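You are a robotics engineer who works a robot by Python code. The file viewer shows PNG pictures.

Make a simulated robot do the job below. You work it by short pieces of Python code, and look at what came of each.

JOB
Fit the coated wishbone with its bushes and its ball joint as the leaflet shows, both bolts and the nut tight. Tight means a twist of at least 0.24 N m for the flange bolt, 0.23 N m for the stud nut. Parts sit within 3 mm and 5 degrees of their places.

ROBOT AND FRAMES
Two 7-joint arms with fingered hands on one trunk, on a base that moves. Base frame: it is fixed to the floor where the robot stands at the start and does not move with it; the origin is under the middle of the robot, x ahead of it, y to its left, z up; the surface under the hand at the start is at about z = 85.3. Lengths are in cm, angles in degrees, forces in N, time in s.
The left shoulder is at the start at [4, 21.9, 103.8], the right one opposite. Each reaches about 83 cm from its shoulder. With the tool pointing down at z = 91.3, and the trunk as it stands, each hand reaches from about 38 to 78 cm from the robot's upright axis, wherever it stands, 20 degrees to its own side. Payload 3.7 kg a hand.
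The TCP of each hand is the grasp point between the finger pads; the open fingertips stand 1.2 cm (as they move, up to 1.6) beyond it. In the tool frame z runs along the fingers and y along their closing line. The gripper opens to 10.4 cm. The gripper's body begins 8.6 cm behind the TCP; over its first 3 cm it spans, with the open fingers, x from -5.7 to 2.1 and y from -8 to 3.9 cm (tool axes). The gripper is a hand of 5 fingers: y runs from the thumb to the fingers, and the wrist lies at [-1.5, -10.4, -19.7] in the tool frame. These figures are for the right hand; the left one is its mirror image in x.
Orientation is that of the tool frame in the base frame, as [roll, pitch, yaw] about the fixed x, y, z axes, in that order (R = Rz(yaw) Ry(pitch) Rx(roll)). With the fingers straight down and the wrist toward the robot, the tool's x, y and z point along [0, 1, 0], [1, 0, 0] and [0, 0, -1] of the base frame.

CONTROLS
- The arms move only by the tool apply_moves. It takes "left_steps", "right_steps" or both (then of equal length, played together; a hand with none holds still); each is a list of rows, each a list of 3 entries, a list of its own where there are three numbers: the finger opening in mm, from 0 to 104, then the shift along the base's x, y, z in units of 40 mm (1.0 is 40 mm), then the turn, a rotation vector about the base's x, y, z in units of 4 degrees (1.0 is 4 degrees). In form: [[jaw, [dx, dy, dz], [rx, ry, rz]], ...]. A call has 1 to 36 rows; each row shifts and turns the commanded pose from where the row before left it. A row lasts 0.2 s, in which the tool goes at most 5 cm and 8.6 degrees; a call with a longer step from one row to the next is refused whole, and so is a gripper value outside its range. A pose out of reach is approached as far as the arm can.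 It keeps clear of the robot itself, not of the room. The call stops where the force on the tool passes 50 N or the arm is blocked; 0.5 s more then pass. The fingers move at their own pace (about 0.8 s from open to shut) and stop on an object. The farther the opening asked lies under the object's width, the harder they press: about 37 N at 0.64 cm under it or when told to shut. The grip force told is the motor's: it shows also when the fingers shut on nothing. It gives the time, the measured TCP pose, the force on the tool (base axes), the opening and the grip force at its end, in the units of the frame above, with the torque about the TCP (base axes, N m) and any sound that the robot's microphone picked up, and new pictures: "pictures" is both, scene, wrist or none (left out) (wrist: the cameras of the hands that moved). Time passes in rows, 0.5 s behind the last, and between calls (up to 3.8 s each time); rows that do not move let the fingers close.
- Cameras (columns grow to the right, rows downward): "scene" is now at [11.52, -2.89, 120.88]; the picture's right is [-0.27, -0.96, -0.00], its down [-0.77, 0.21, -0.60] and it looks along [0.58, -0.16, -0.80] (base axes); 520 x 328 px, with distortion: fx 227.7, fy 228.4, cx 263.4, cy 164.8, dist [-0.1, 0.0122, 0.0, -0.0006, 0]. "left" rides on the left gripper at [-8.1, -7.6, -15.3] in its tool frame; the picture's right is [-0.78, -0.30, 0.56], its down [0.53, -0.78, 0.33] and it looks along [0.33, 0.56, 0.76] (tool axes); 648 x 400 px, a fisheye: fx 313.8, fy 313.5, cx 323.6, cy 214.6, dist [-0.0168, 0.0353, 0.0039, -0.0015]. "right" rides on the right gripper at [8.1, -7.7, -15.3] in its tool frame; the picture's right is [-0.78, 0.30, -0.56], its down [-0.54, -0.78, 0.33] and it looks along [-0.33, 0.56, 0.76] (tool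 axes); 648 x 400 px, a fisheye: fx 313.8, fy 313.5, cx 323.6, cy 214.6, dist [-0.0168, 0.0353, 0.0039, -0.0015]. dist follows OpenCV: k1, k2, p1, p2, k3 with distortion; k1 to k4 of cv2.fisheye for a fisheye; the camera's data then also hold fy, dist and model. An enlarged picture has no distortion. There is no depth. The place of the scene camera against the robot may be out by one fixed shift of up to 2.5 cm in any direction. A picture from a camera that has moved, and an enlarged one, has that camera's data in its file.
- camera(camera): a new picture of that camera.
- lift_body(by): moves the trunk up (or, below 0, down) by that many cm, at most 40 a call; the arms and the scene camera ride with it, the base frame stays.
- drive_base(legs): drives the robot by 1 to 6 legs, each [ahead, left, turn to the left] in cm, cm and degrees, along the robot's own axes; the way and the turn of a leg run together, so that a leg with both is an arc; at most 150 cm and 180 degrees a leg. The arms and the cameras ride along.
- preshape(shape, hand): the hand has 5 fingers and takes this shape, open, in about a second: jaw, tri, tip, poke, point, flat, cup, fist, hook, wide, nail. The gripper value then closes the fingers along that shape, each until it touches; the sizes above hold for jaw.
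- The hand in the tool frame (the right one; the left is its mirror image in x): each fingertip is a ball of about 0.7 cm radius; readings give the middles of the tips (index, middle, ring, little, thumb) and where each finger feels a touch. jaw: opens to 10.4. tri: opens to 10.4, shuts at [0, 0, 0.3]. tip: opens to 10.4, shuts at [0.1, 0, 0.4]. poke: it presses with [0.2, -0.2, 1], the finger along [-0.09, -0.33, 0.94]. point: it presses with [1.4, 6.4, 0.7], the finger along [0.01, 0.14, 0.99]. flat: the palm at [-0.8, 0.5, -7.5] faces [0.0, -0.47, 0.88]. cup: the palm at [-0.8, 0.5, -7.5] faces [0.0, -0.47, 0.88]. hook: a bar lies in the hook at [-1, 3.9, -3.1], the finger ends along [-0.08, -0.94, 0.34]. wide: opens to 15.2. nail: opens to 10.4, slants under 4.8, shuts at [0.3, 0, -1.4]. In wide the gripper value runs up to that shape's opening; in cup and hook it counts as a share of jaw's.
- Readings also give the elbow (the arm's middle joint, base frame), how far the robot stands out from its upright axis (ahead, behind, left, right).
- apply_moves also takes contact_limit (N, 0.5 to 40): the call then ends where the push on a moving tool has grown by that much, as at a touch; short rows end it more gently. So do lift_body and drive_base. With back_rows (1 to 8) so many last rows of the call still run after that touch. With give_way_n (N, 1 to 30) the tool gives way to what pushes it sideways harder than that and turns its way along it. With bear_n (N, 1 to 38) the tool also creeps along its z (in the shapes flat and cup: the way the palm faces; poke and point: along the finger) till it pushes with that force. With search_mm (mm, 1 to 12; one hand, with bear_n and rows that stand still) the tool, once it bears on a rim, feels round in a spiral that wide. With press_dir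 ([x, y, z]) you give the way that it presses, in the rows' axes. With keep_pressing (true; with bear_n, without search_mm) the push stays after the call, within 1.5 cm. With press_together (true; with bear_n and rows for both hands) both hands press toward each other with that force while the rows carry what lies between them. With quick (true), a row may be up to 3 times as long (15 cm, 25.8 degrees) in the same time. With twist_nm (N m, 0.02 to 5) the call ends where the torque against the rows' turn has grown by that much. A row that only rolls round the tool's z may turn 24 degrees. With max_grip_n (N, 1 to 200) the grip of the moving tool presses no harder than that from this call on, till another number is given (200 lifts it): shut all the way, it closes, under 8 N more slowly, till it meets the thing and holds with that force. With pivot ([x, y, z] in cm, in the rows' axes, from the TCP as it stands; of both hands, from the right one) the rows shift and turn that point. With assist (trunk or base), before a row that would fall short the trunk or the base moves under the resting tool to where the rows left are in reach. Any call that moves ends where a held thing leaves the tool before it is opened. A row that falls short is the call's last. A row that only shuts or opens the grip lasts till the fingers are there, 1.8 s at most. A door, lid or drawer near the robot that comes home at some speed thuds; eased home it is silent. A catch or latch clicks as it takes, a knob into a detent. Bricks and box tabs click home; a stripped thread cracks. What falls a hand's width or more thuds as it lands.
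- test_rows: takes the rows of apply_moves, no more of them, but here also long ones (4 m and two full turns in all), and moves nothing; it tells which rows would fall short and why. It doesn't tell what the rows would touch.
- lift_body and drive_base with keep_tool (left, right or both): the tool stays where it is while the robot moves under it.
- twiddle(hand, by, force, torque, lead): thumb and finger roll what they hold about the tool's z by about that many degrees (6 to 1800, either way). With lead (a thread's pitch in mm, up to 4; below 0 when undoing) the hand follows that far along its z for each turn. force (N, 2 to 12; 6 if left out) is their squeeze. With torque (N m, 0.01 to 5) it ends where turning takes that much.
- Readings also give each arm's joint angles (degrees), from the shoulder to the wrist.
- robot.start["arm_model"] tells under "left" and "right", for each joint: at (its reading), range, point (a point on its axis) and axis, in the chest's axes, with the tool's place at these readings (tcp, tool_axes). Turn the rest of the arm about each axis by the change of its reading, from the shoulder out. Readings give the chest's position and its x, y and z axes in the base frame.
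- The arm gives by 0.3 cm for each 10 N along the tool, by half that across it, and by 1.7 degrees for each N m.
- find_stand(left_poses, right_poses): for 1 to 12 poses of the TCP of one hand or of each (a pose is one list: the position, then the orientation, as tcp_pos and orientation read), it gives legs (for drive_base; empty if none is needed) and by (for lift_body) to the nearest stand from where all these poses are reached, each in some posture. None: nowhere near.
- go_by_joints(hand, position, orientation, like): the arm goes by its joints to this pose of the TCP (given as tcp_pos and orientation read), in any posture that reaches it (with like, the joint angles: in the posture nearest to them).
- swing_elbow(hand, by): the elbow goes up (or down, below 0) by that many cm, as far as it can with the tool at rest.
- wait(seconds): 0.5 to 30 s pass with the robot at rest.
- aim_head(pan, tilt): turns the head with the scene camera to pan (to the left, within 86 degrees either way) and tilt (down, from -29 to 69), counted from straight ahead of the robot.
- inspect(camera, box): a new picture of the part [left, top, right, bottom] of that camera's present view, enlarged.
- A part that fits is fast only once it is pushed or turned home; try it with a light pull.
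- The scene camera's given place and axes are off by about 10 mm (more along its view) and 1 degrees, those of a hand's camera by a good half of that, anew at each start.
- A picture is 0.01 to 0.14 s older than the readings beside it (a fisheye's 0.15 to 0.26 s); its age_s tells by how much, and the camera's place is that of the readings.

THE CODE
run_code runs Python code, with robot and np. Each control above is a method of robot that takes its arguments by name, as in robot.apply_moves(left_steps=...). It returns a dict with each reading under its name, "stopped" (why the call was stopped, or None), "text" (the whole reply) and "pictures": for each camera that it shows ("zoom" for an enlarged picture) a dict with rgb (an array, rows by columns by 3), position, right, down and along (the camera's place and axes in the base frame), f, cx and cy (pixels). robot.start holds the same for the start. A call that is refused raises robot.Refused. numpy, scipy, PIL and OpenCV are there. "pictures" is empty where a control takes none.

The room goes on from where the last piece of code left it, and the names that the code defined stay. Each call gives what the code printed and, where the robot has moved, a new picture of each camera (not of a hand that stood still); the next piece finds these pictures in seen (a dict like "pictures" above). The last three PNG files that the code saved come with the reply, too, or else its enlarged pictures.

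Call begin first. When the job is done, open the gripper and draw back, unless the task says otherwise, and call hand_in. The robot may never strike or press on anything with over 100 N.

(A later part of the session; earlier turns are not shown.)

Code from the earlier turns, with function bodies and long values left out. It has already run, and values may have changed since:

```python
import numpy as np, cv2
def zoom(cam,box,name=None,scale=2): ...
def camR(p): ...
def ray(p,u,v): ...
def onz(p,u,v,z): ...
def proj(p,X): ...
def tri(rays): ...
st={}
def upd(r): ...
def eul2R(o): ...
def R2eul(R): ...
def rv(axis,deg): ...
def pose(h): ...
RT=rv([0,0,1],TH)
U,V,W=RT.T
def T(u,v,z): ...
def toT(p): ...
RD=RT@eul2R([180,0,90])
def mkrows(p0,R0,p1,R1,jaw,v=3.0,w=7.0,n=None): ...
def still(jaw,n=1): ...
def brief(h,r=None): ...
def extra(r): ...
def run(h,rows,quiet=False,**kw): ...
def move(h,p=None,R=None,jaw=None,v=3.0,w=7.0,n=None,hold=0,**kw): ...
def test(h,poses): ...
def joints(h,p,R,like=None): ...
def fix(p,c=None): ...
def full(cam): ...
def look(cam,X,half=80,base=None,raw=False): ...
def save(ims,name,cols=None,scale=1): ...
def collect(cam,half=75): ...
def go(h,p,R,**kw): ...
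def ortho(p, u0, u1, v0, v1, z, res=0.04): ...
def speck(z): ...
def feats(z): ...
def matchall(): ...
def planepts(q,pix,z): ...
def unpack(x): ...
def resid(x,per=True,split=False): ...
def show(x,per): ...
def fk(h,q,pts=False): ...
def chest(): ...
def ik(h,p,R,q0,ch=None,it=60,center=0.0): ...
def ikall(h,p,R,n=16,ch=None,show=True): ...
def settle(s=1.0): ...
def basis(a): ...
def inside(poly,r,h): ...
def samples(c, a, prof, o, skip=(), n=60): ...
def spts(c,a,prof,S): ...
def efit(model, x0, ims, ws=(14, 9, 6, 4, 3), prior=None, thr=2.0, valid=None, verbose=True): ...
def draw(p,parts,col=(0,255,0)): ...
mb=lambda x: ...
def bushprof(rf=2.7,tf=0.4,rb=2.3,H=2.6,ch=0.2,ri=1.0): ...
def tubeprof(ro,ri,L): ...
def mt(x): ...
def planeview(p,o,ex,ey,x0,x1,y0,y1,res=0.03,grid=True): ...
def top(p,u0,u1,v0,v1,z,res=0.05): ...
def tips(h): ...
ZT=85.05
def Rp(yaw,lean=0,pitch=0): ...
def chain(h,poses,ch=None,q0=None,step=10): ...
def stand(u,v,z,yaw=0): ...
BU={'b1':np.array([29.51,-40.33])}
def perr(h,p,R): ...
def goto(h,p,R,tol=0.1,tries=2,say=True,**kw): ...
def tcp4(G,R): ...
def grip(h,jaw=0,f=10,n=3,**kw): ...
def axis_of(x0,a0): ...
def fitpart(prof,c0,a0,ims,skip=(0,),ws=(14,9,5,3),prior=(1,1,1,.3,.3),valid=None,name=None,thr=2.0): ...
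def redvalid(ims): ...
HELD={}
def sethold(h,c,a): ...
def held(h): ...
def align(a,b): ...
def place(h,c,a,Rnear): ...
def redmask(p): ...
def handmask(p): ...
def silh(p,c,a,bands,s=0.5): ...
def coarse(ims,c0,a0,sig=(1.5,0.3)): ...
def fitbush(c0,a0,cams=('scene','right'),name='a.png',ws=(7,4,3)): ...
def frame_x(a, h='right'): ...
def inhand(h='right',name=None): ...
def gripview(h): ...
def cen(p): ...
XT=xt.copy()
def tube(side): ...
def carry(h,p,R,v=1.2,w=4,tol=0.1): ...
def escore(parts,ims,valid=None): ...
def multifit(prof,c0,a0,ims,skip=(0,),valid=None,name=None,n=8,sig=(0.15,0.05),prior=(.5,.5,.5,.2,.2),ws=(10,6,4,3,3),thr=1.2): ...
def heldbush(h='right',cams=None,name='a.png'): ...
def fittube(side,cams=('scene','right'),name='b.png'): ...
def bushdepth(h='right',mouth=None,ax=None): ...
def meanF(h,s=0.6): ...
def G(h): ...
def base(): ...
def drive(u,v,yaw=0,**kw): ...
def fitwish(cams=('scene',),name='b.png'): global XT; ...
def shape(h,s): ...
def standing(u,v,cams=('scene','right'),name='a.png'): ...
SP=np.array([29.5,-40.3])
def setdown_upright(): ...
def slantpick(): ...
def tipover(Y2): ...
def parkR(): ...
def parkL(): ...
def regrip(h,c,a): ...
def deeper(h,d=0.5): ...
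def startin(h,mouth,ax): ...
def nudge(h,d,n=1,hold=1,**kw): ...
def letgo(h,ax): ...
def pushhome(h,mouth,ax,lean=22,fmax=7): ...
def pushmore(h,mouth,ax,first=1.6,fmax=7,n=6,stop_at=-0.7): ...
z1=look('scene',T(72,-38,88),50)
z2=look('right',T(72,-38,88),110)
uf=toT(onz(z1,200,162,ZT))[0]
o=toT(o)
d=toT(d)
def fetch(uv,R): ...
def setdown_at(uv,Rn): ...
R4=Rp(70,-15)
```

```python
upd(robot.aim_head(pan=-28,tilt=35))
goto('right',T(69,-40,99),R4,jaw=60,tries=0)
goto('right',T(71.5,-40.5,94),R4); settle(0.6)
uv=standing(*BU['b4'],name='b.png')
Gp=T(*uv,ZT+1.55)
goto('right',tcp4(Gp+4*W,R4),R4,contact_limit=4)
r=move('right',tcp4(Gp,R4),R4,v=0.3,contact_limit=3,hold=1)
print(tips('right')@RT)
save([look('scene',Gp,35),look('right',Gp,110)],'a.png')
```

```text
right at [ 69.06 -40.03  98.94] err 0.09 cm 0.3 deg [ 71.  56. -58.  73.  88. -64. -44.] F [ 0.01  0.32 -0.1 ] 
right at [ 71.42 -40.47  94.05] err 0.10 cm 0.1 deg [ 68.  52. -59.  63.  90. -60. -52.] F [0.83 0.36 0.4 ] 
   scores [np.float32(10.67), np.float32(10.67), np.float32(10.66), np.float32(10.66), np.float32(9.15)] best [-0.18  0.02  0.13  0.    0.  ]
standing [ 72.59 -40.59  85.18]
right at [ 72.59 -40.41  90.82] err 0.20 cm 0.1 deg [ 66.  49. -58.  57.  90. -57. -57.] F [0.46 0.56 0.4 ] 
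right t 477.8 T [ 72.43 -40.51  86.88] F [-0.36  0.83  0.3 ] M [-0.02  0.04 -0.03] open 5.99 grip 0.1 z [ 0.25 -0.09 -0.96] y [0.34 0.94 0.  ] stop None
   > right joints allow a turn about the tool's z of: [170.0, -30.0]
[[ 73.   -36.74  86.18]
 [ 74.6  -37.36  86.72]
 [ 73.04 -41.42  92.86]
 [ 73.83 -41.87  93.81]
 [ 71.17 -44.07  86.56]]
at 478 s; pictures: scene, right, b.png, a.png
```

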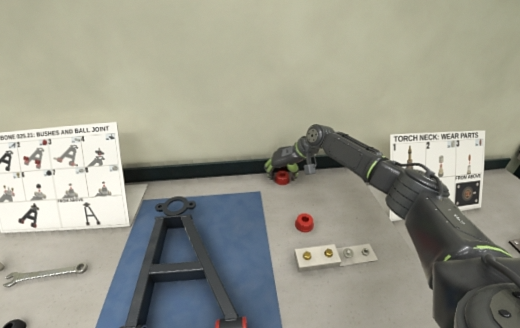

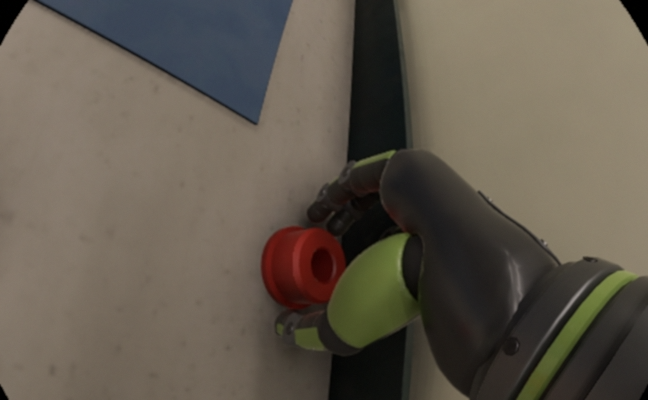

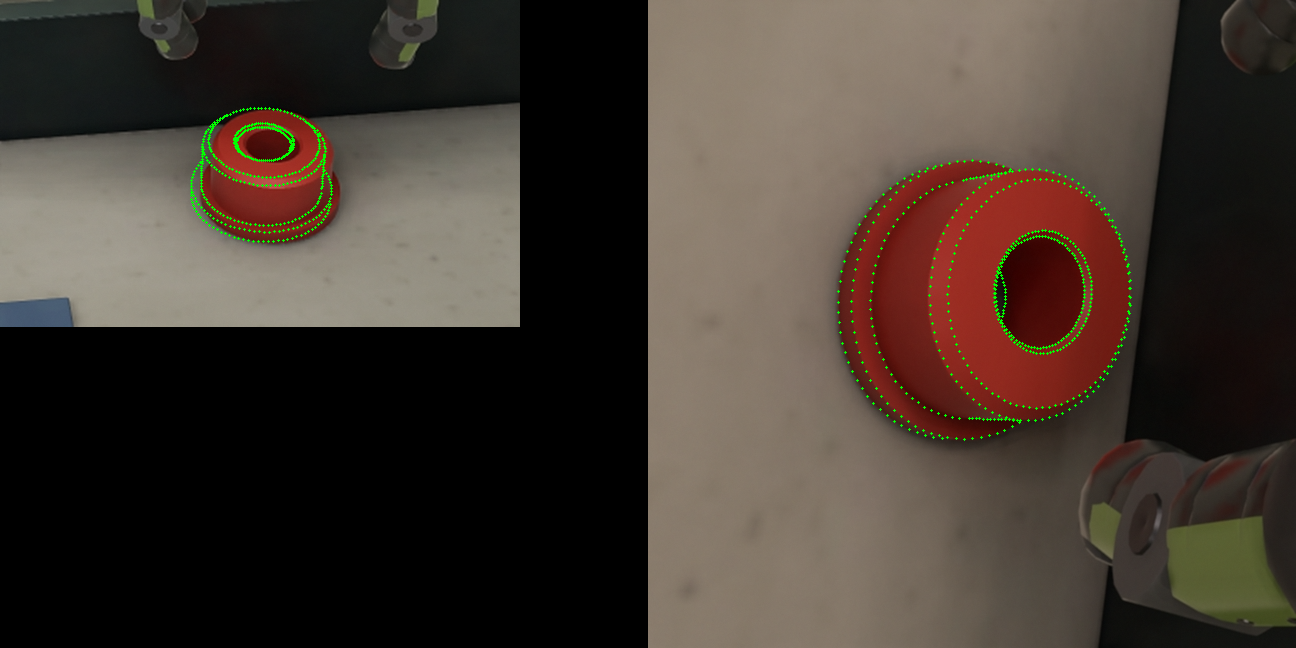

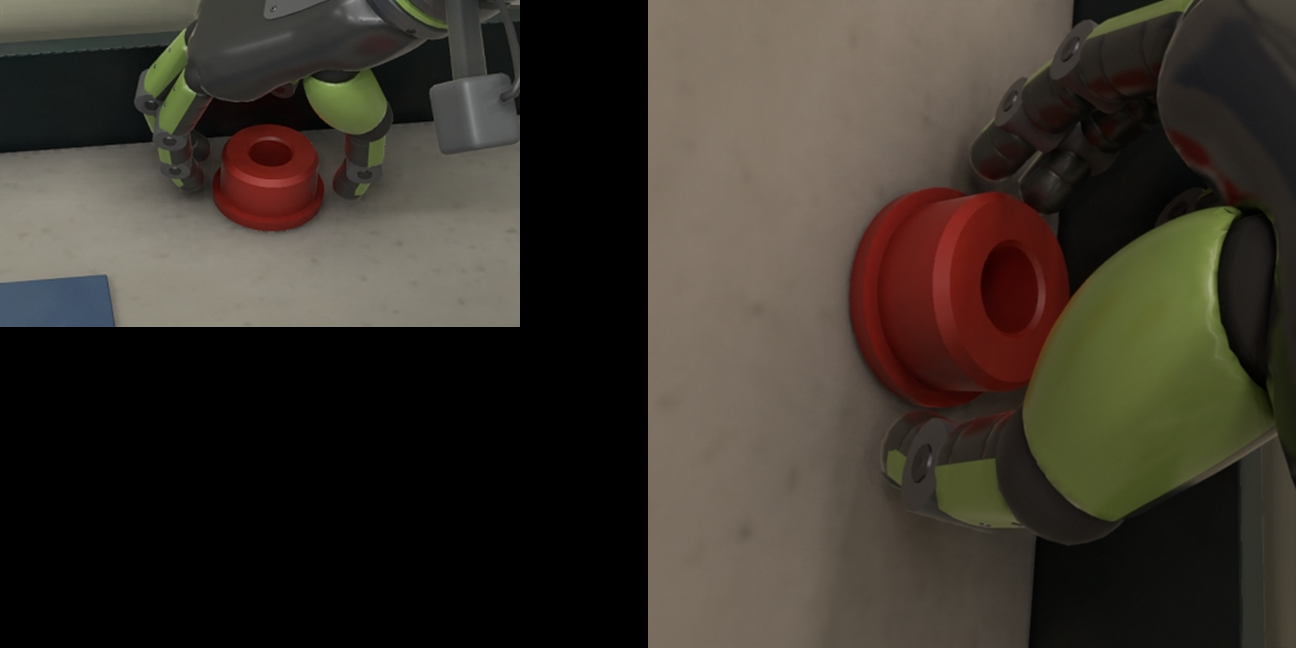

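```python
grip('right',0,8,n=4); sethold('right',T(*uv,ZT),W)
r=move('right',pose('right')[0]+1.6*W-0.5*U,None,v=0.8,hold=2); settle(0.6)
c,a=heldbush()
pS,RS=place('right',T(62,-34,ZT+1.8),W,Rp(40,-15)); carry('right',pS,RS,tol=1,v=1.5)
pS,RS=place('right',T(47,-30,ZT+1.8),W,Rp(10,-15)); carry('right',pS,RS,tol=1,v=1.5)
drive(-18,-25,0,keep_tool='right'); brief('right'); print(st['right_joint angles'],toT(pose('left')[0]))
```

```text
right t 479.7 T [ 72.43 -40.51  86.88] F [-0.17  0.89  0.4 ] M [0.   0.   0.04] open 3.91 grip 5.4 z [ 0.25 -0.09 -0.96] y [0.34 0.94 0.  ] stop None
   > left_mean force: [-0.01, -0.01, 0.12]
   > right_mean force: [-0.05, -0.07, 0.12]
   > right_touch: [[0.72, 2.02, 0.49], [-0.75, 2.13, 0.37], -, -, [-0.14, -2.43, 0.32]]
   > right joints allow a turn about the tool's z of: [170.0, -30.0]
   tips [0.88, 2.49, 0.47] [0.07, -2.93, 0.33]
right t 480.9 T [ 72.02 -40.49  88.42] F [ 0.91 -0.24 -1.4 ] M [ 0.03 -0.02  0.03] open 3.96 grip 5.7 z [ 0.25 -0.09 -0.96] y [0.34 0.94 0.  ] stop None
   > left_mean force: [0.12, 0.28, -0.46]
   > right_mean force: [0.17, 0.1, -0.32]
   > right_touch: [[0.83, 1.9, 0.36], [-0.71, 2.11, 0.27], -, -, [-0.18, -2.43, 0.25]]
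   > right joints allow a turn about the tool's z of: [170.0, -30.0]
   scores [np.float32(8.53), np.float32(8.47), np.float32(8.4), np.float32(8.31), np.float32(6.65), np.float32(6.59), np.float32(5.29), np.float32(4.2)] best [-0.08 -0.13  0.14 -0.01 -0.01]
bush [ 72.14 -40.72  86.71] [ 0.01 -0.01  1.  ] in tool [ 0.27 -0.17  1.68] [-0.28  0.   -0.96]
right at [ 61.98 -33.93  88.52] err 0.21 cm 0.5 deg [ 56.  54. -62. 100.  43. -63.  21.] F [-0.86 -0.26 -0.5 ] 
right at [ 47.02 -29.74  88.5 ] err 0.12 cm 0.4 deg [  52.   42.  -67.  124.   24. -108.   68.] F [-0.01 -0.32 -1.1 ] 
base (array([-17.29, -22.32]), 0.3000000000000007) None
   > right_touch: [[0.63, 1.91, 0.46], [-0.71, 2.17, 0.35], -, -, [-0.1, -2.46, 0.26]]
right t 491.7 T [ 47.03 -29.55  88.52] F [ 0.84 -0.37 -0.3 ] M [ 0.02 -0.02  0.01] open 3.89 grip 5.6 z [ 0.05 -0.27 -0.96] y [0.99 0.17 0.  ] stop None
[67.5, 12.6, -69.7, 68.7, 28.5, -76.1, 38.6] [ 20.88   8.81 108.02]
at 492 s; pictures: scene, right, left, a.png
```

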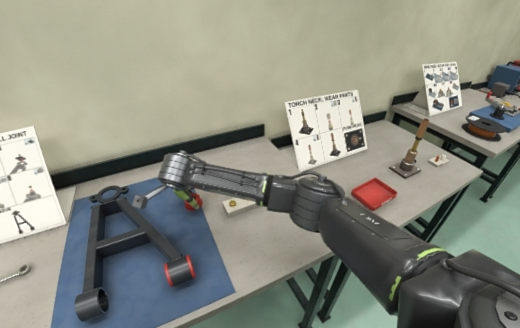

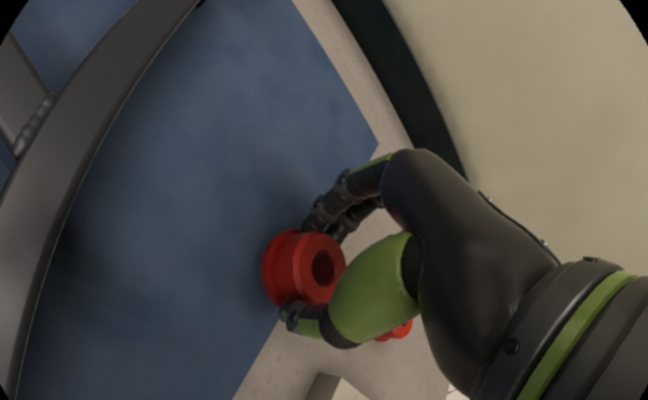

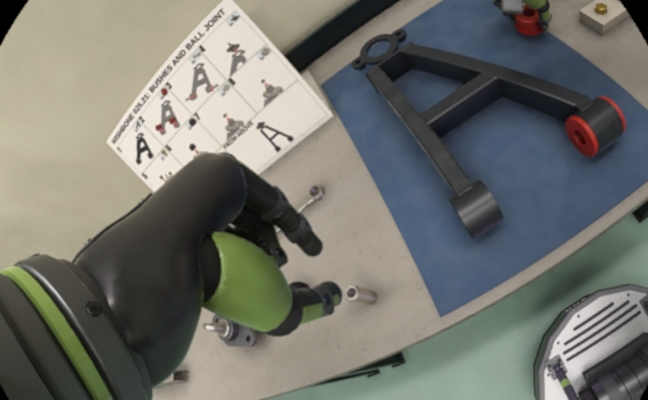

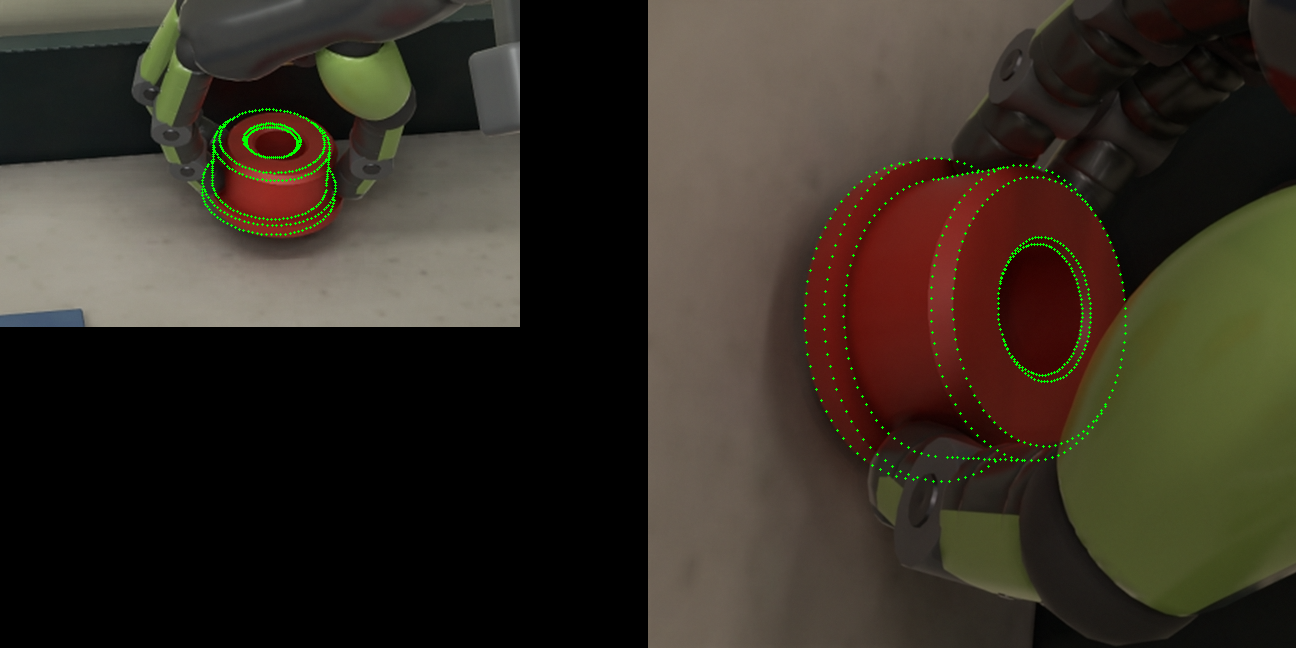

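```python
pS,RS=place('right',T(33,-31,ZT+1.8),W,Rp(0,-15)); carry('right',pS,RS,tol=1,v=1.8)
setdown_at(SP,Rp(0,-15))
shape('right','tip')
upd(robot.aim_head(pan=-12,tilt=45))
c,a=slantpick()
```

```text
right at [ 33.01 -30.72  88.38] err 0.23 cm 0.3 deg [  58.   22.  -71.  104.   22. -102.   60.] F [ 0.72 -0.3  -0.5 ] 
right at [ 29.78 -40.23  88.38] err 0.30 cm 0.1 deg [ 54.  40. -68. 118.  25. -99.  58.] F [-0.04  0.82  0.2 ] 
right at [ 29.52 -40.07  87.27] err 0.17 cm 0.3 deg [ 53.  40. -68. 118.  23. -98.  59.] F [-0.1  -1.39  0.  ] 
flange at [ 29.71 -40.15  85.13]
right at [ 29.59 -40.06  93.84] err 0.31 cm 0.1 deg [  59.   39.  -62.  121.   31. -106.   56.] F [ 0.48 -0.9   0.2 ] 
right at [ 29.75 -40.53  92.76] err 0.25 cm 0.5 deg [ 27.  65. -38. 114.  74. -36.  50.] F [ 0.99  0.51 -0.5 ] 
   scores [np.float32(9.08), np.float32(9.05), np.float32(9.01), np.float32(8.95), np.float32(8.92)] best [ 0.05 -0.06  0.11 -0.    0.  ]
standing [ 29.56 -40.34  85.16]
right at [ 29.57 -40.48  89.46] err 0.16 cm 0.1 deg [ 24.  63. -39. 112.  72. -34.  48.] F [0.23 0.28 0.7 ] 
right t 509.9 T [ 29.58 -40.3   86.81] F [-0.37 -0.84  0.2 ] M [ 0.02 -0.02  0.01] open 6.51 grip 0.0 z [ 0.01  0.71 -0.7 ] y [1.   0.   0.01] stop None
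   > right joints allow a turn about the tool's z of: [150.0, 0.0]
right t 511.8 T [ 29.57 -40.33  86.81] F [-0.01 -0.32 -1.2 ] M [0.03 0.01 0.  ] open 4.03 grip 6.2 z [ 0.01  0.71 -0.7 ] y [1.   0.   0.01] stop None
   > left_mean force: [0.02, -0.07, 0.34]
   > right_mean force: [0.04, 0.14, -0.12]
   > right_touch: [[-0.13, 2.14, 0.27], -, -, -, [-0.02, -2.37, 0.24]]
   > right joints allow a turn about the tool's z of: [150.0, 0.0]
   tips [0.0, 2.44, 0.38] [-0.02, -2.99, 0.3]
(array([-1.26, -0.03,  1.23]), array([ 0.71,  0.01, -0.7 ]))
right t 512.8 T [ 29.75 -40.21  87.75] F [-1.01  1.26 -0.2 ] M [ 0.01 -0.01  0.02] open 3.99 grip 5.7 z [ 0.01  0.71 -0.7 ] y [1.   0.   0.01] stop None
   > left_mean force: [0.23, -0.03, 0.0]
   > right_mean force: [-0.26, 0.27, -0.6]
   > right_touch: [[-0.13, 2.11, 0.35], -, -, -, [-0.21, -2.31, 0.21]]
   > right joints allow a turn about the tool's z of: [150.0, 0.0]
   scores [np.float32(11.13), np.float32(11.12), np.float32(10.0), np.float32(9.41), np.float32(4.23), np.float32(4.0), np.float32(3.82), np.float32(3.34)] best [-0.29 -0.09 -0.11 -0.01  0.02]
bush [ 29.48 -40.4   85.87] [-0.02 -0.01  1.  ] in tool [-1.45 -0.28  1.18] [ 0.7  -0.01 -0.71]
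at 513 s; pictures: scene, right, b.png, a.png
```

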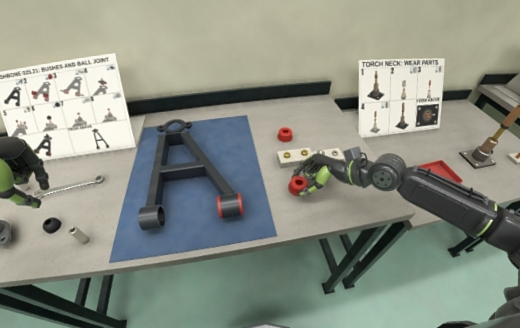

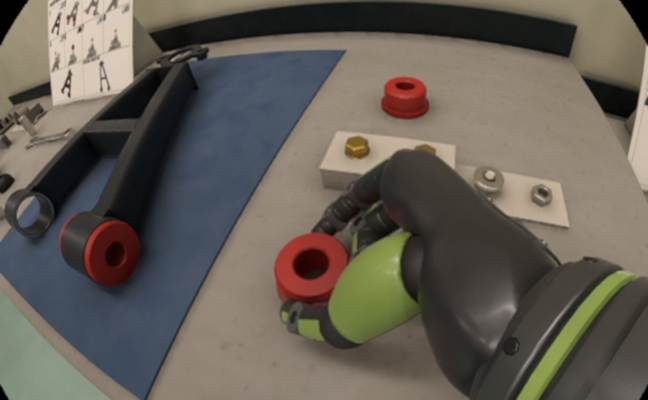

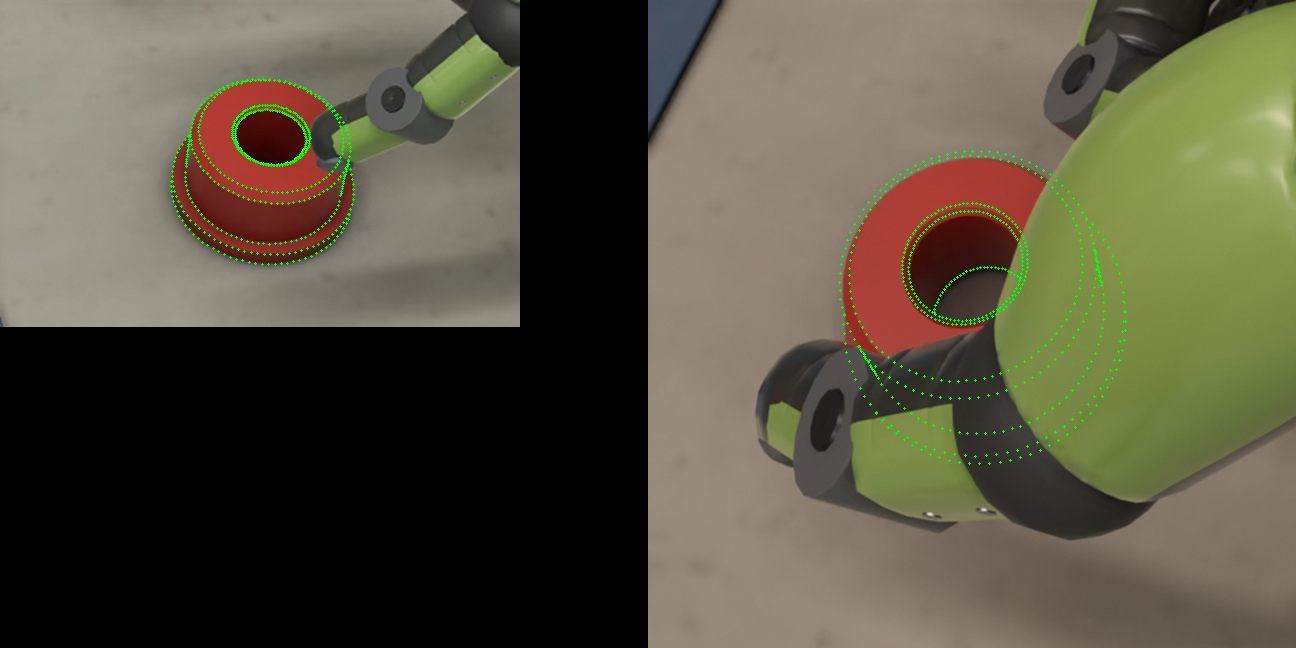

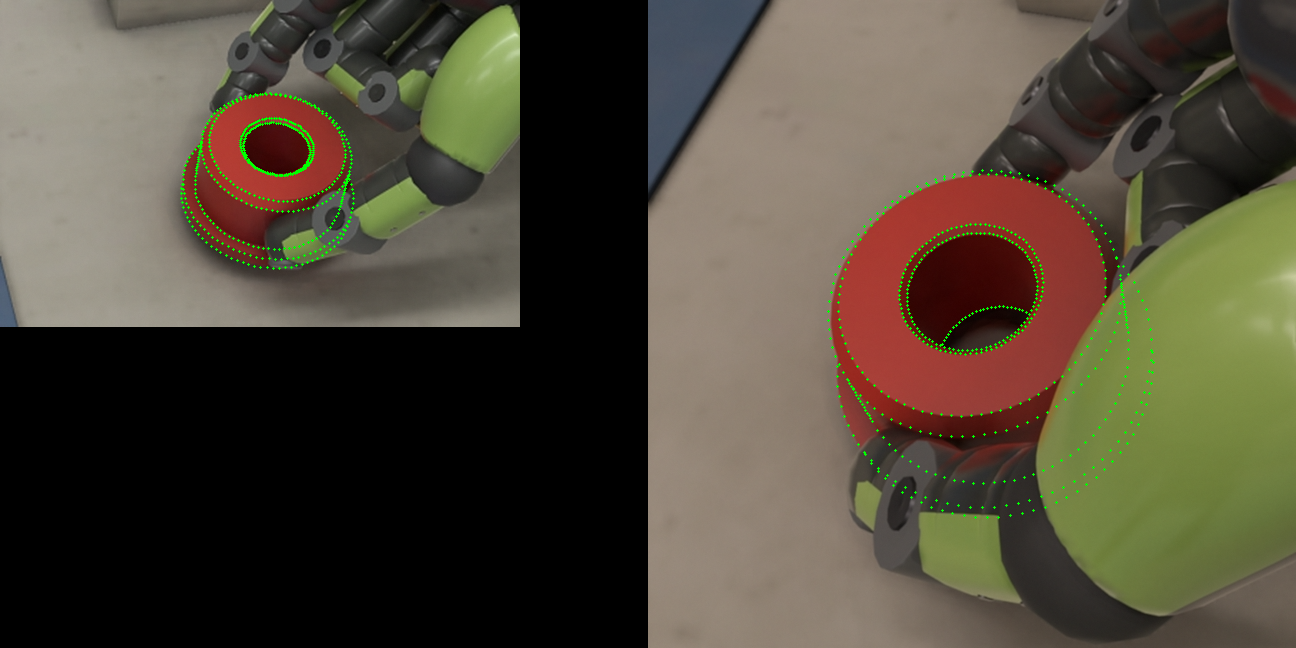

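```python
c,a=tipover(55)
def regrip(h,c,a):
    Rg=frame_x(a,h); pg=c+1.15*a-0.3*Rg[:,2]
    goto(h,pg-5*Rg[:,2],Rg,jaw=60); settle(0.6)
    c,a=fitbush(c,a,cams=('scene',h),name='b.png')
    Rg=frame_x(a,h); 
    # slide the estimate along the line of sight to the known resting height
    d=c-full(h)['position']; c=c+d*(ZT+2.74-c[2])/d[2]*0.5; c[2]=ZT+2.74
    pg=c+1.12*a-0.3*Rg[:,2]
    goto(h,pg-2*Rg[:,2],Rg,say=False)
    r=move(h,pg-0.3*Rg[:,2],Rg,v=0.4,contact_limit=2.5,quiet=True)
    if not r['stopped']: r=nudge(h,0.6*Rg[:,2],n=8,hold=0,contact_limit=1.8)
    r=settle(0.5); extra(r)
    grip(h,0,6,n=4); sethold(h,c,a); print(HELD[h])
    r=nudge(h,1.0*W,n=2,hold=2,quiet=True); settle(0.6); print('open',st[h+'_opening'])
    return heldbush(h)
c,a=regrip('right',c,a)
```

```text
20 open 3.99 err 0.14 0.5 [ 36.  56. -46. 113.  60. -54.  43.] (array([262.73, 324.58]), np.int32(69227)) None
40 open 3.99 err 0.19 0.4 [ 45.  52. -52. 117.  50. -68.  36.] (array([261.93, 324.79]), np.int32(68482)) None
60 open 4.15 err 0.23 0.4 [ 50.  48. -62. 123.  34. -76.  29.] (array([260.98, 323.04]), np.int32(68717)) None
80 open 4.1 err 0.18 0.3 [ 48.  48. -70. 129.  15. -78.  21.] (array([261.57, 325.48]), np.int32(66286)) None
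100 open 4.1 err 0.09 0.4 [ 43.  50. -80. 131. -11. -73.  15.] (array([267.18, 320.5 ]), np.int32(63850)) None
right t 521.7 T [ 28.11 -39.04  87.27] F [-0.82  0.27  0.4 ] M [-0.01  0.03 -0.05] open 4.08 grip 5.6 z [ 0.67 -0.48 -0.57] y [0.58 0.81 0.  ] stop stopped in row 8 (right hand): the force on the tool changed by as much as was asked; the commanded pose now lies on the row's line, as far along as the tool got
   > right_touch: [[-0.11, 2.12, 0.29], -, -, -, [-0.1, -2.35, 0.13]]
   > right joints allow a turn about the tool's z of: [160.0, -220.0]
   > stopped in row 8 (right hand): the force on the tool changed by as much as was asked; the commanded pose now lies on the row's line, as far along as the tool got
flange centre [ 29.42 -40.3   87.79]
right at [ 28.22 -39.16  94.2 ] err 0.14 cm 0.2 deg [ 50.  51. -74. 138.   0. -79.   9.] F [-0.36  0.83 -0.6 ] 
right at [ 27.76 -39.13  92.73] err 0.09 cm 0.2 deg [ 58.  58. -62. 121.  65. -62.   1.] F [-1.53  0.89  0.1 ] 
fit [-0.031, 0.02, 0.023, -0.036, 0.006] n 535 med px 1.04
bush flange centre [ 29.66 -39.8   87.66] axis [-0.81  0.56 -0.17]
right t 533.8 T [ 28.8  -39.    87.72] F [-0.18  0.26 -0.3 ] M [ 0.03  0.02 -0.01] open 5.95 grip 0.1 z [ 0.15 -0.09 -0.99] y [0.56 0.83 0.01] stop None
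   > right joints allow a turn about the tool's z of: [90.0, -190.0]
   > left_mean force: [-0.24, 0.13, -0.17]
   > right_mean force: [-0.39, 0.13, -0.24]
right t 536.2 T [ 28.78 -39.    87.73] F [-0.59 -0.81  1.  ] M [-0.    0.04 -0.01] open 3.94 grip 6.1 z [ 0.15 -0.09 -0.99] y [0.56 0.83 0.01] stop None
   > left_mean force: [-0.05, 0.06, -0.03]
   > right_mean force: [0.26, 0.19, 0.13]
   > right_touch: [[0.04, 2.04, 0.36], -, -, -, [0.0, -2.39, 0.3]]
   > right joints allow a turn about the tool's z of: [90.0, -190.0]
   tips [-0.03, 2.59, 0.39] [-0.01, -2.89, 0.34]
(array([-1.13, -0.19,  0.13]), array([ 1., -0., -0.]))
open 3.96
   scores [np.float32(9.77), np.float32(9.75), np.float32(9.73), np.float32(9.26), np.float32(8.19), np.float32(6.52), np.float32(6.3), np.float32(6.04)] best [-0.01 -0.18 -0.    0.03  0.01]
bush [ 29.52 -39.97  88.71] [-0.82  0.54 -0.19] in tool [-1.26 -0.31  0.15] [ 1.   -0.01  0.02]
at 538 s; pictures: scene, right, b.png, a.png
```

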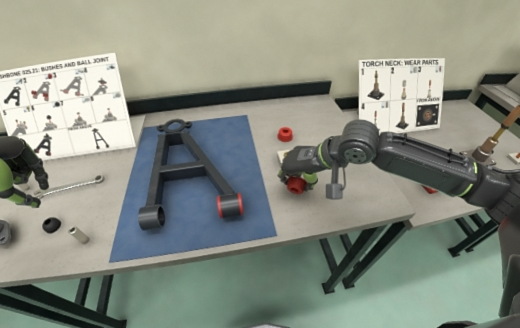

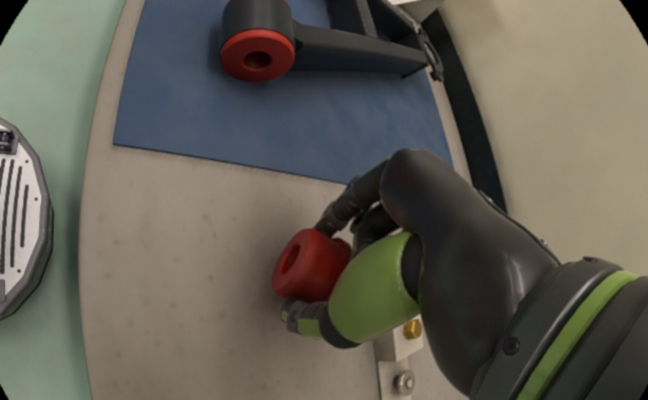

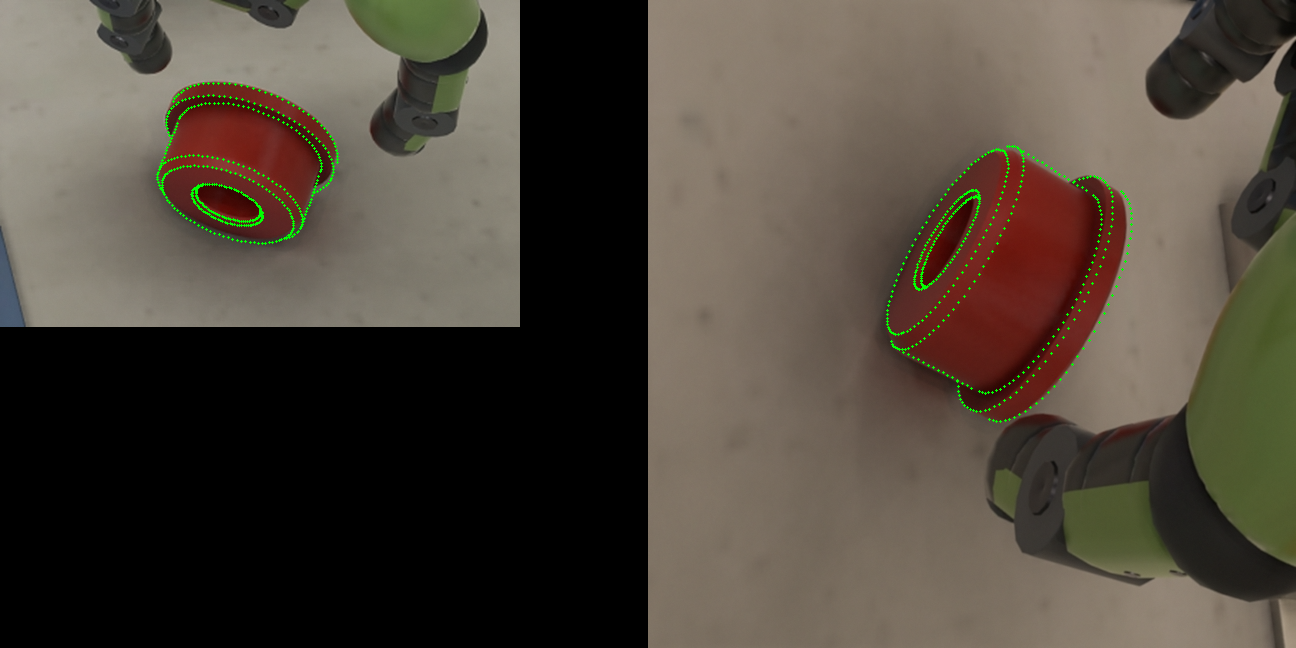

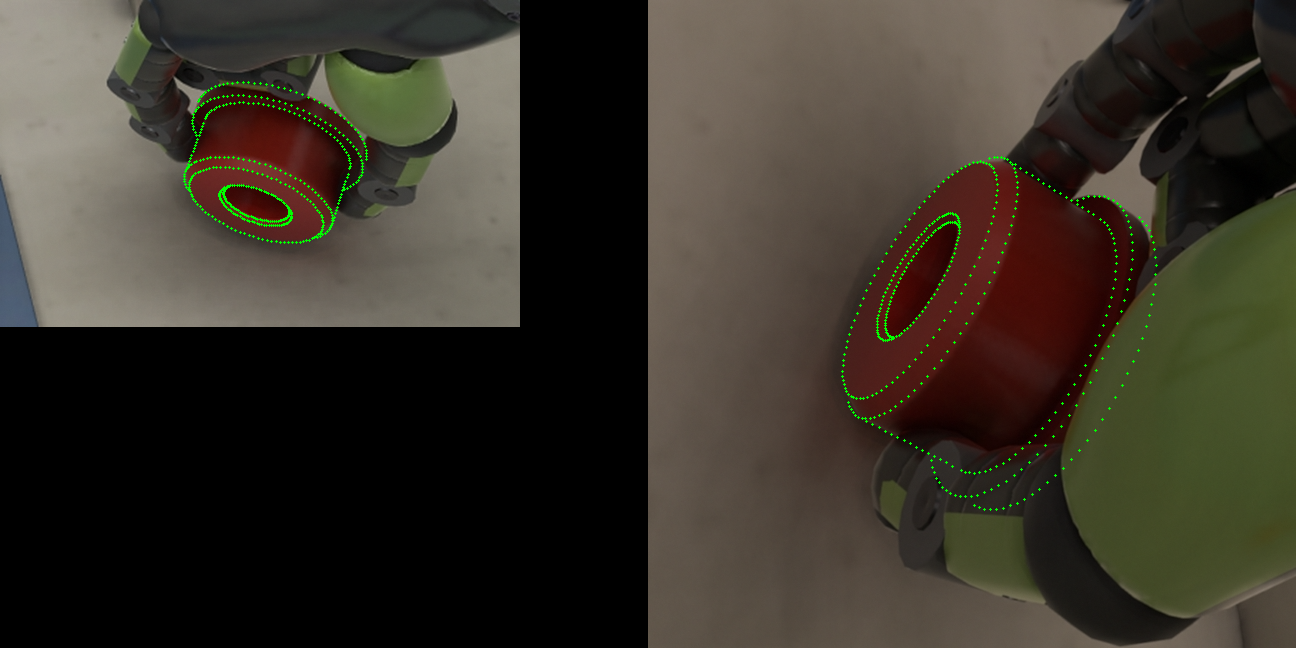

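```python
goto('left',T(16,28,110),RD,tries=0,jaw=62)
XT[:4]=[26.2,-12.2,88.1,-0.9]
ct,at=tube(1); mouth=ct-at*2.2; ax=at
pI,RI=place('right',mouth-ax*(2.65+1.6)+0.6*W,ax,RD)
carry('right',T(27,-33,89.3),rv(W,25)@RI,tol=1)
carry('right',T(26,-29,94.6),rv(W,15)@RI,tol=1,v=1.5)
carry('right',T(26,-12,94.6),RI,tol=1,v=1.8)
carry('right',pI,RI); 
upd(robot.aim_head(pan=15,tilt=48)); settle(0.8)
c,a=heldbush('right'); ct2,at2=fittube(1,('scene','right','left'))
```

```text
left at [ 15.78  27.95 109.95] err 0.23 cm 0.3 deg [ 86. 109. -62. 113.  97. -74.   6.] F [-0.29 -0.09 -0.3 ] 
right at [ 27.03 -33.08  89.41] err 0.14 cm 0.2 deg [ 51.  45. -61. 123.  42. -76.  46.] F [-0.41  1.34  0.5 ] 
right at [ 26.08 -29.01  94.64] err 0.09 cm 0.4 deg [ 58.  34. -61. 126.  39. -94.  60.] F [ 0.49  0.46 -1.2 ] 
right at [ 25.97 -11.94  94.45] err 0.17 cm 0.3 deg [  73.    1.  -81.  101.   36. -104.   91.] F [ 0.27  0.5  -0.5 ] 
right at [26.51 -7.86 88.93] err 0.12 cm 0.6 deg [ 72.  -5. -89.  91.  34. -95.  95.] F [-0.43 -0.65 -0.7 ] 
   opening changed 4.0 3.9
   scores [np.float32(7.05), np.float32(7.05), np.float32(7.04), np.float32(7.0), np.float32(5.74), np.float32(4.33), np.float32(4.13), np.float32(2.93)] best [ 0.12 -0.25 -0.26 -0.    0.01]
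bush [26.34 -9.31 88.47] [0.01 1.   0.01] in tool [-1.47 -0.12  0.41] [ 1.   -0.03  0.02]
   scores [np.float32(8.3), np.float32(8.3), np.float32(8.3), np.float32(8.29)] best [-0.04  0.02  0.12  0.    0.  ]
tube [26.3  -2.72 88.22] [ 0.02  1.   -0.  ]
at 553 s; pictures: scene, right, left, a.png, b.png
```

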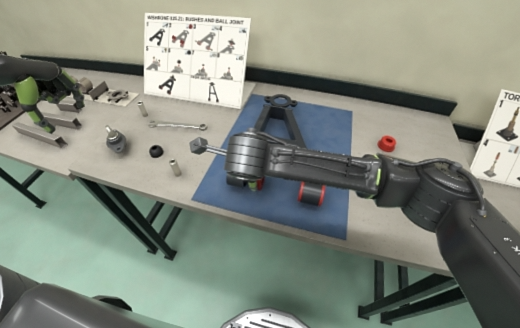

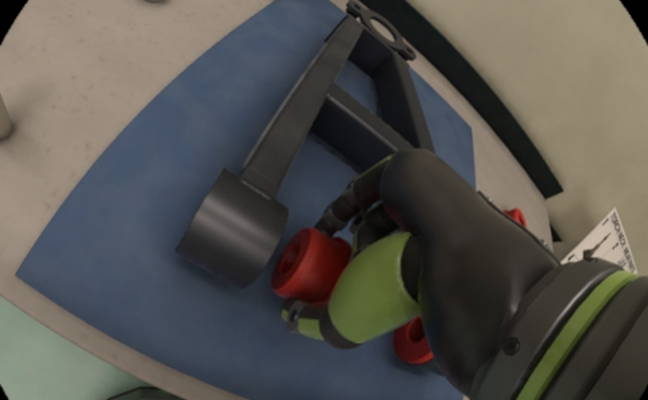

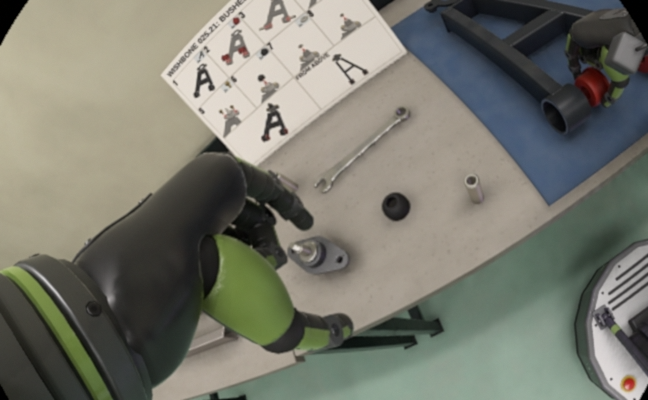

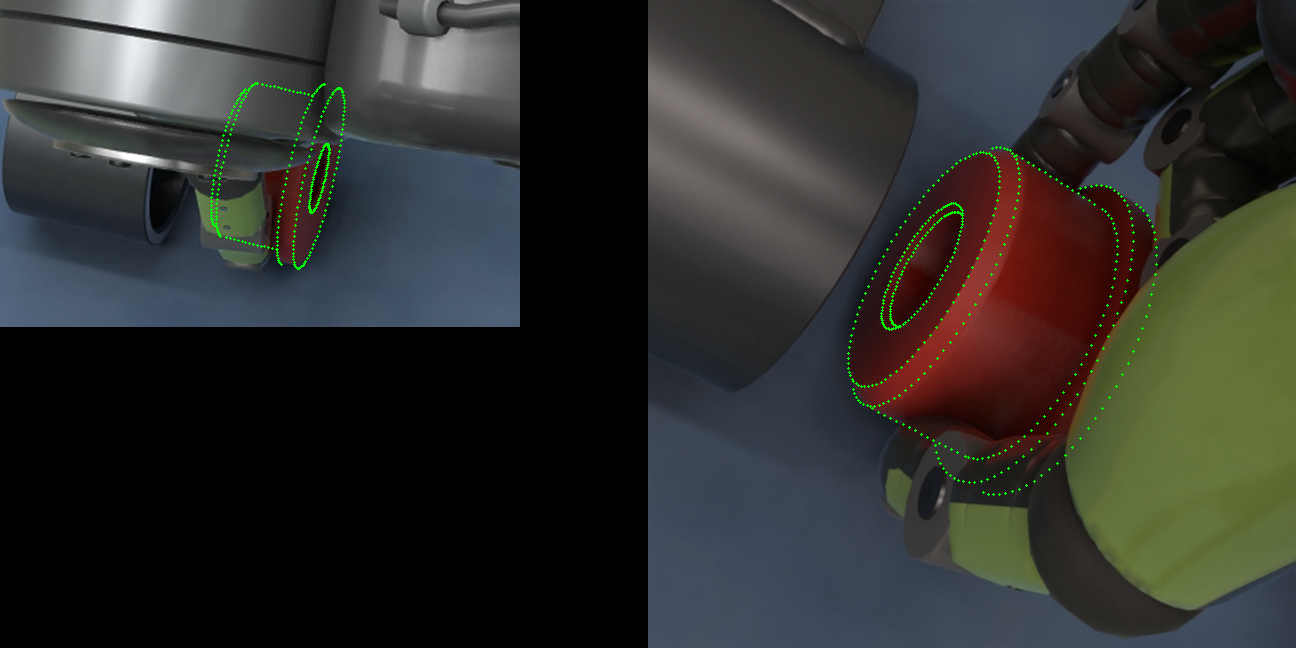

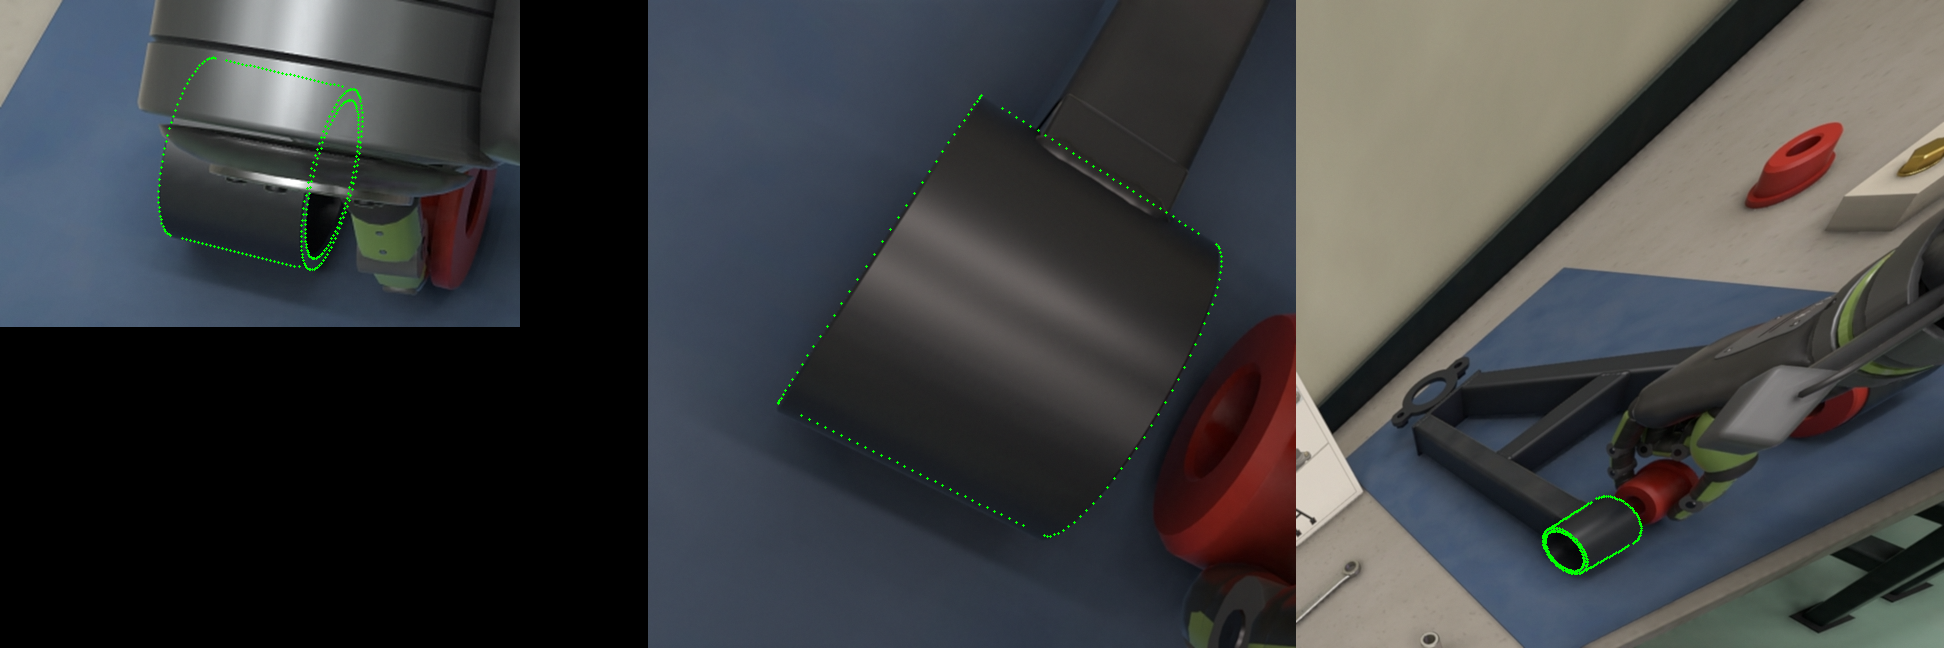

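```python
def feed(h,mouth,ax,depth,L=2.65,lim=2.5,n=5,gain=0.07,fstop=3.0):
    for k in range(n):
        c,a=held(h); d=depth-(c+L*a-mouth)@ax
        if d<0.06: break
        r=nudge(h,d*ax,n=max(1,int(d/0.13)),hold=0,contact_limit=lim,quiet=True); s=r['stopped']; hd=[l for l in r['text'].split('\n') if 'heard' in l]
        F,r=meanF(h); c,a=held(h); nn=c+L*a-mouth
        print('   depth %.2f'%(nn@ax),'off',toT(nn-(nn@ax)*ax),'F',toT(F),'open',st[h+'_opening'],'stop' if s else '',hd)
        Fl=F-(F@ax)*ax+0.35*W
        if np.linalg.norm(Fl)>0.8: nudge(h,np.clip(Fl*gain,-0.2,0.2),hold=1,quiet=True)
        elif F@ax<-fstop+1: break
HELD['right']=(np.array([-1.33,-0.13,0.33]),HELD['right'][1])
mouth=T(26.3,-2.72,88.08)-at*2.2
pI,RI=place('right',mouth-ax*(2.65+0.4),ax,pose('right')[1]); carry('right',pI,RI,v=0.6,tol=0.08)
feed('right',mouth,ax,0.75)
save([look('scene',mouth,30),look('right',mouth,80)],'b.png')
```

```text
right at [26.33 -6.74 88.41] err 0.11 cm 0.5 deg [ 71.  -8. -89.  88.  34. -95.  96.] F [-0.15 -0.88 -0.4 ] 
   depth 0.70 off [-0.06  0.    0.06] F [ 0.91 -2.2   1.23] open 4.04 stop []
   depth 0.70 off [ 0.08 -0.    0.13] F [-1.   -1.87 -1.53] open 4.04  []
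at 561 s; pictures: scene, right, b.png
```

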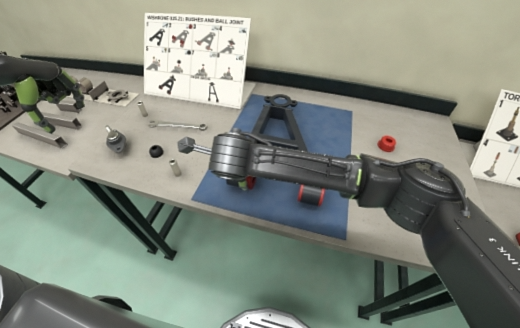

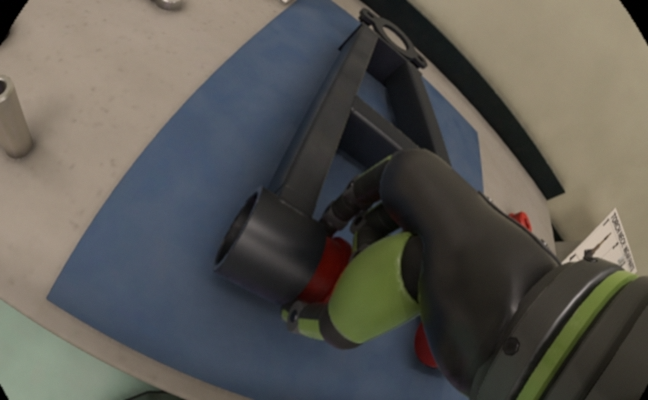

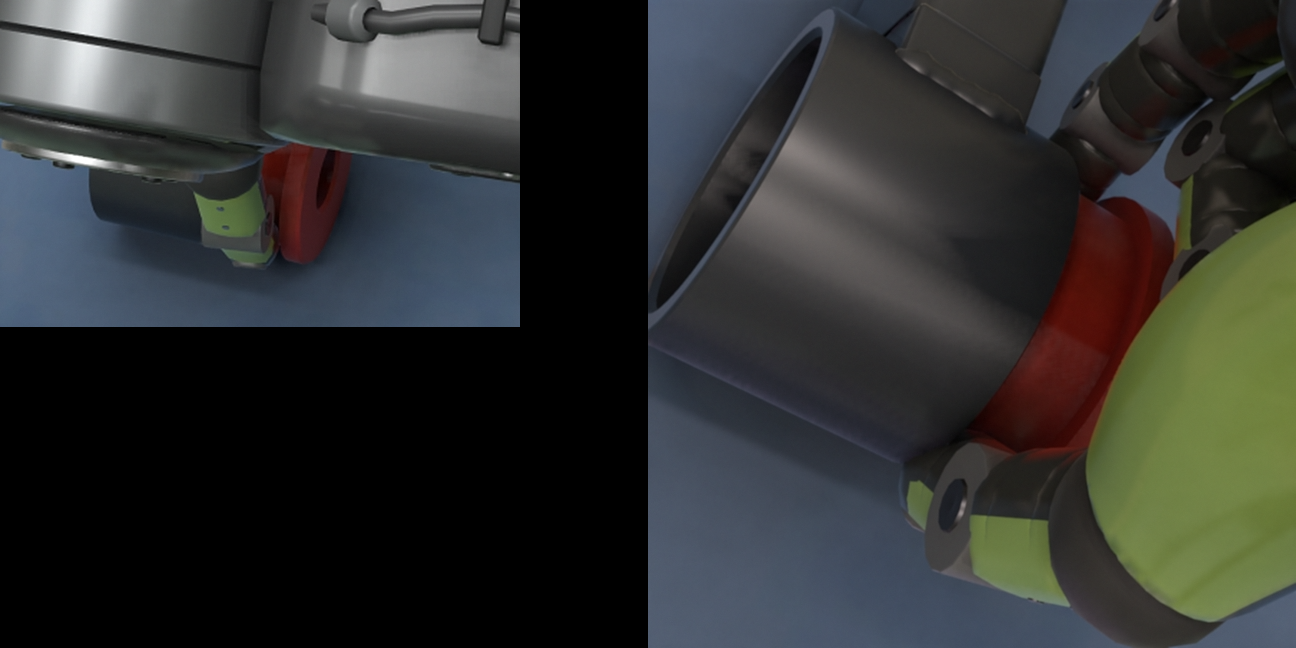

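```python
letgo('right',ax)
save([look('scene',mouth,30),look('right',mouth,80)],'b.png')
def pushhome(h,mouth,ax,lean=22):
    yw=np.degrees(np.arctan2(-(ax@U),ax@V)) if h=='right' else np.degrees(np.arctan2(ax@U,-(ax@V)))
    Rpu=Rp(yw,lean if h=='right' else -lean)
    goto(h,tcp4(mouth-ax*3.7,Rpu),Rpu,jaw=20,v=1)
    for k in range(11):
        g=(G(h)-mouth)@ax; d=max(0.3,-1.35-g)
        r=nudge(h,ax*d,n=max(3,int(d/0.16)),hold=1,contact_limit=3.5,quiet=True); s=r['stopped']; heard=[l for l in r['text'].split('\n') if 'heard' in l]
        F,r=meanF(h); heard+=[l for l in r['text'].split('\n') if 'heard' in l]; print('G from mouth %.2f'%((G(h)-mouth)@ax),'F',toT(F),s and s[:20],heard)
        if heard or F@ax<-7 or (G(h)-mouth)@ax>-0.7: break
    nudge(h,-ax*1.5,n=2,hold=2,quiet=True); settle(0.5)
    save([look('scene',mouth,30),look(h,mouth,80)],'a.png')
pushhome('right',mouth,ax)
```

```text
right t 564.6 T [26.33 -8.81 88.83] F [-0.31  0.32  0.  ] M [-0.02  0.02 -0.02] open 6.52 grip 0.2 z [ 0.01  0.02 -1.  ] y [ 1.   -0.05  0.01] stop None
   > left_mean force: [-0.14, -0.28, -0.42]
   > right_mean force: [-0.24, -0.51, -0.03]
   > right joints allow a turn about the tool's z of: [60.0, -170.0]
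right at [26.07 -8.68 88.29] err 0.19 cm 0.3 deg [ 64.   8. -86. 104.  25. -80. 103.] F [0.05 0.54 0.1 ] 
G from mouth -1.23 F [-0.12 -0.56  0.04] None []
G from mouth -1.08 F [-0.13 -3.61  0.3 ] None []
G from mouth -1.25 F [ 0.26 -3.09 -0.16] stopped in row 3 (ri ['heard: snap']
at 577 s; pictures: scene, right, b.png, a.png
```

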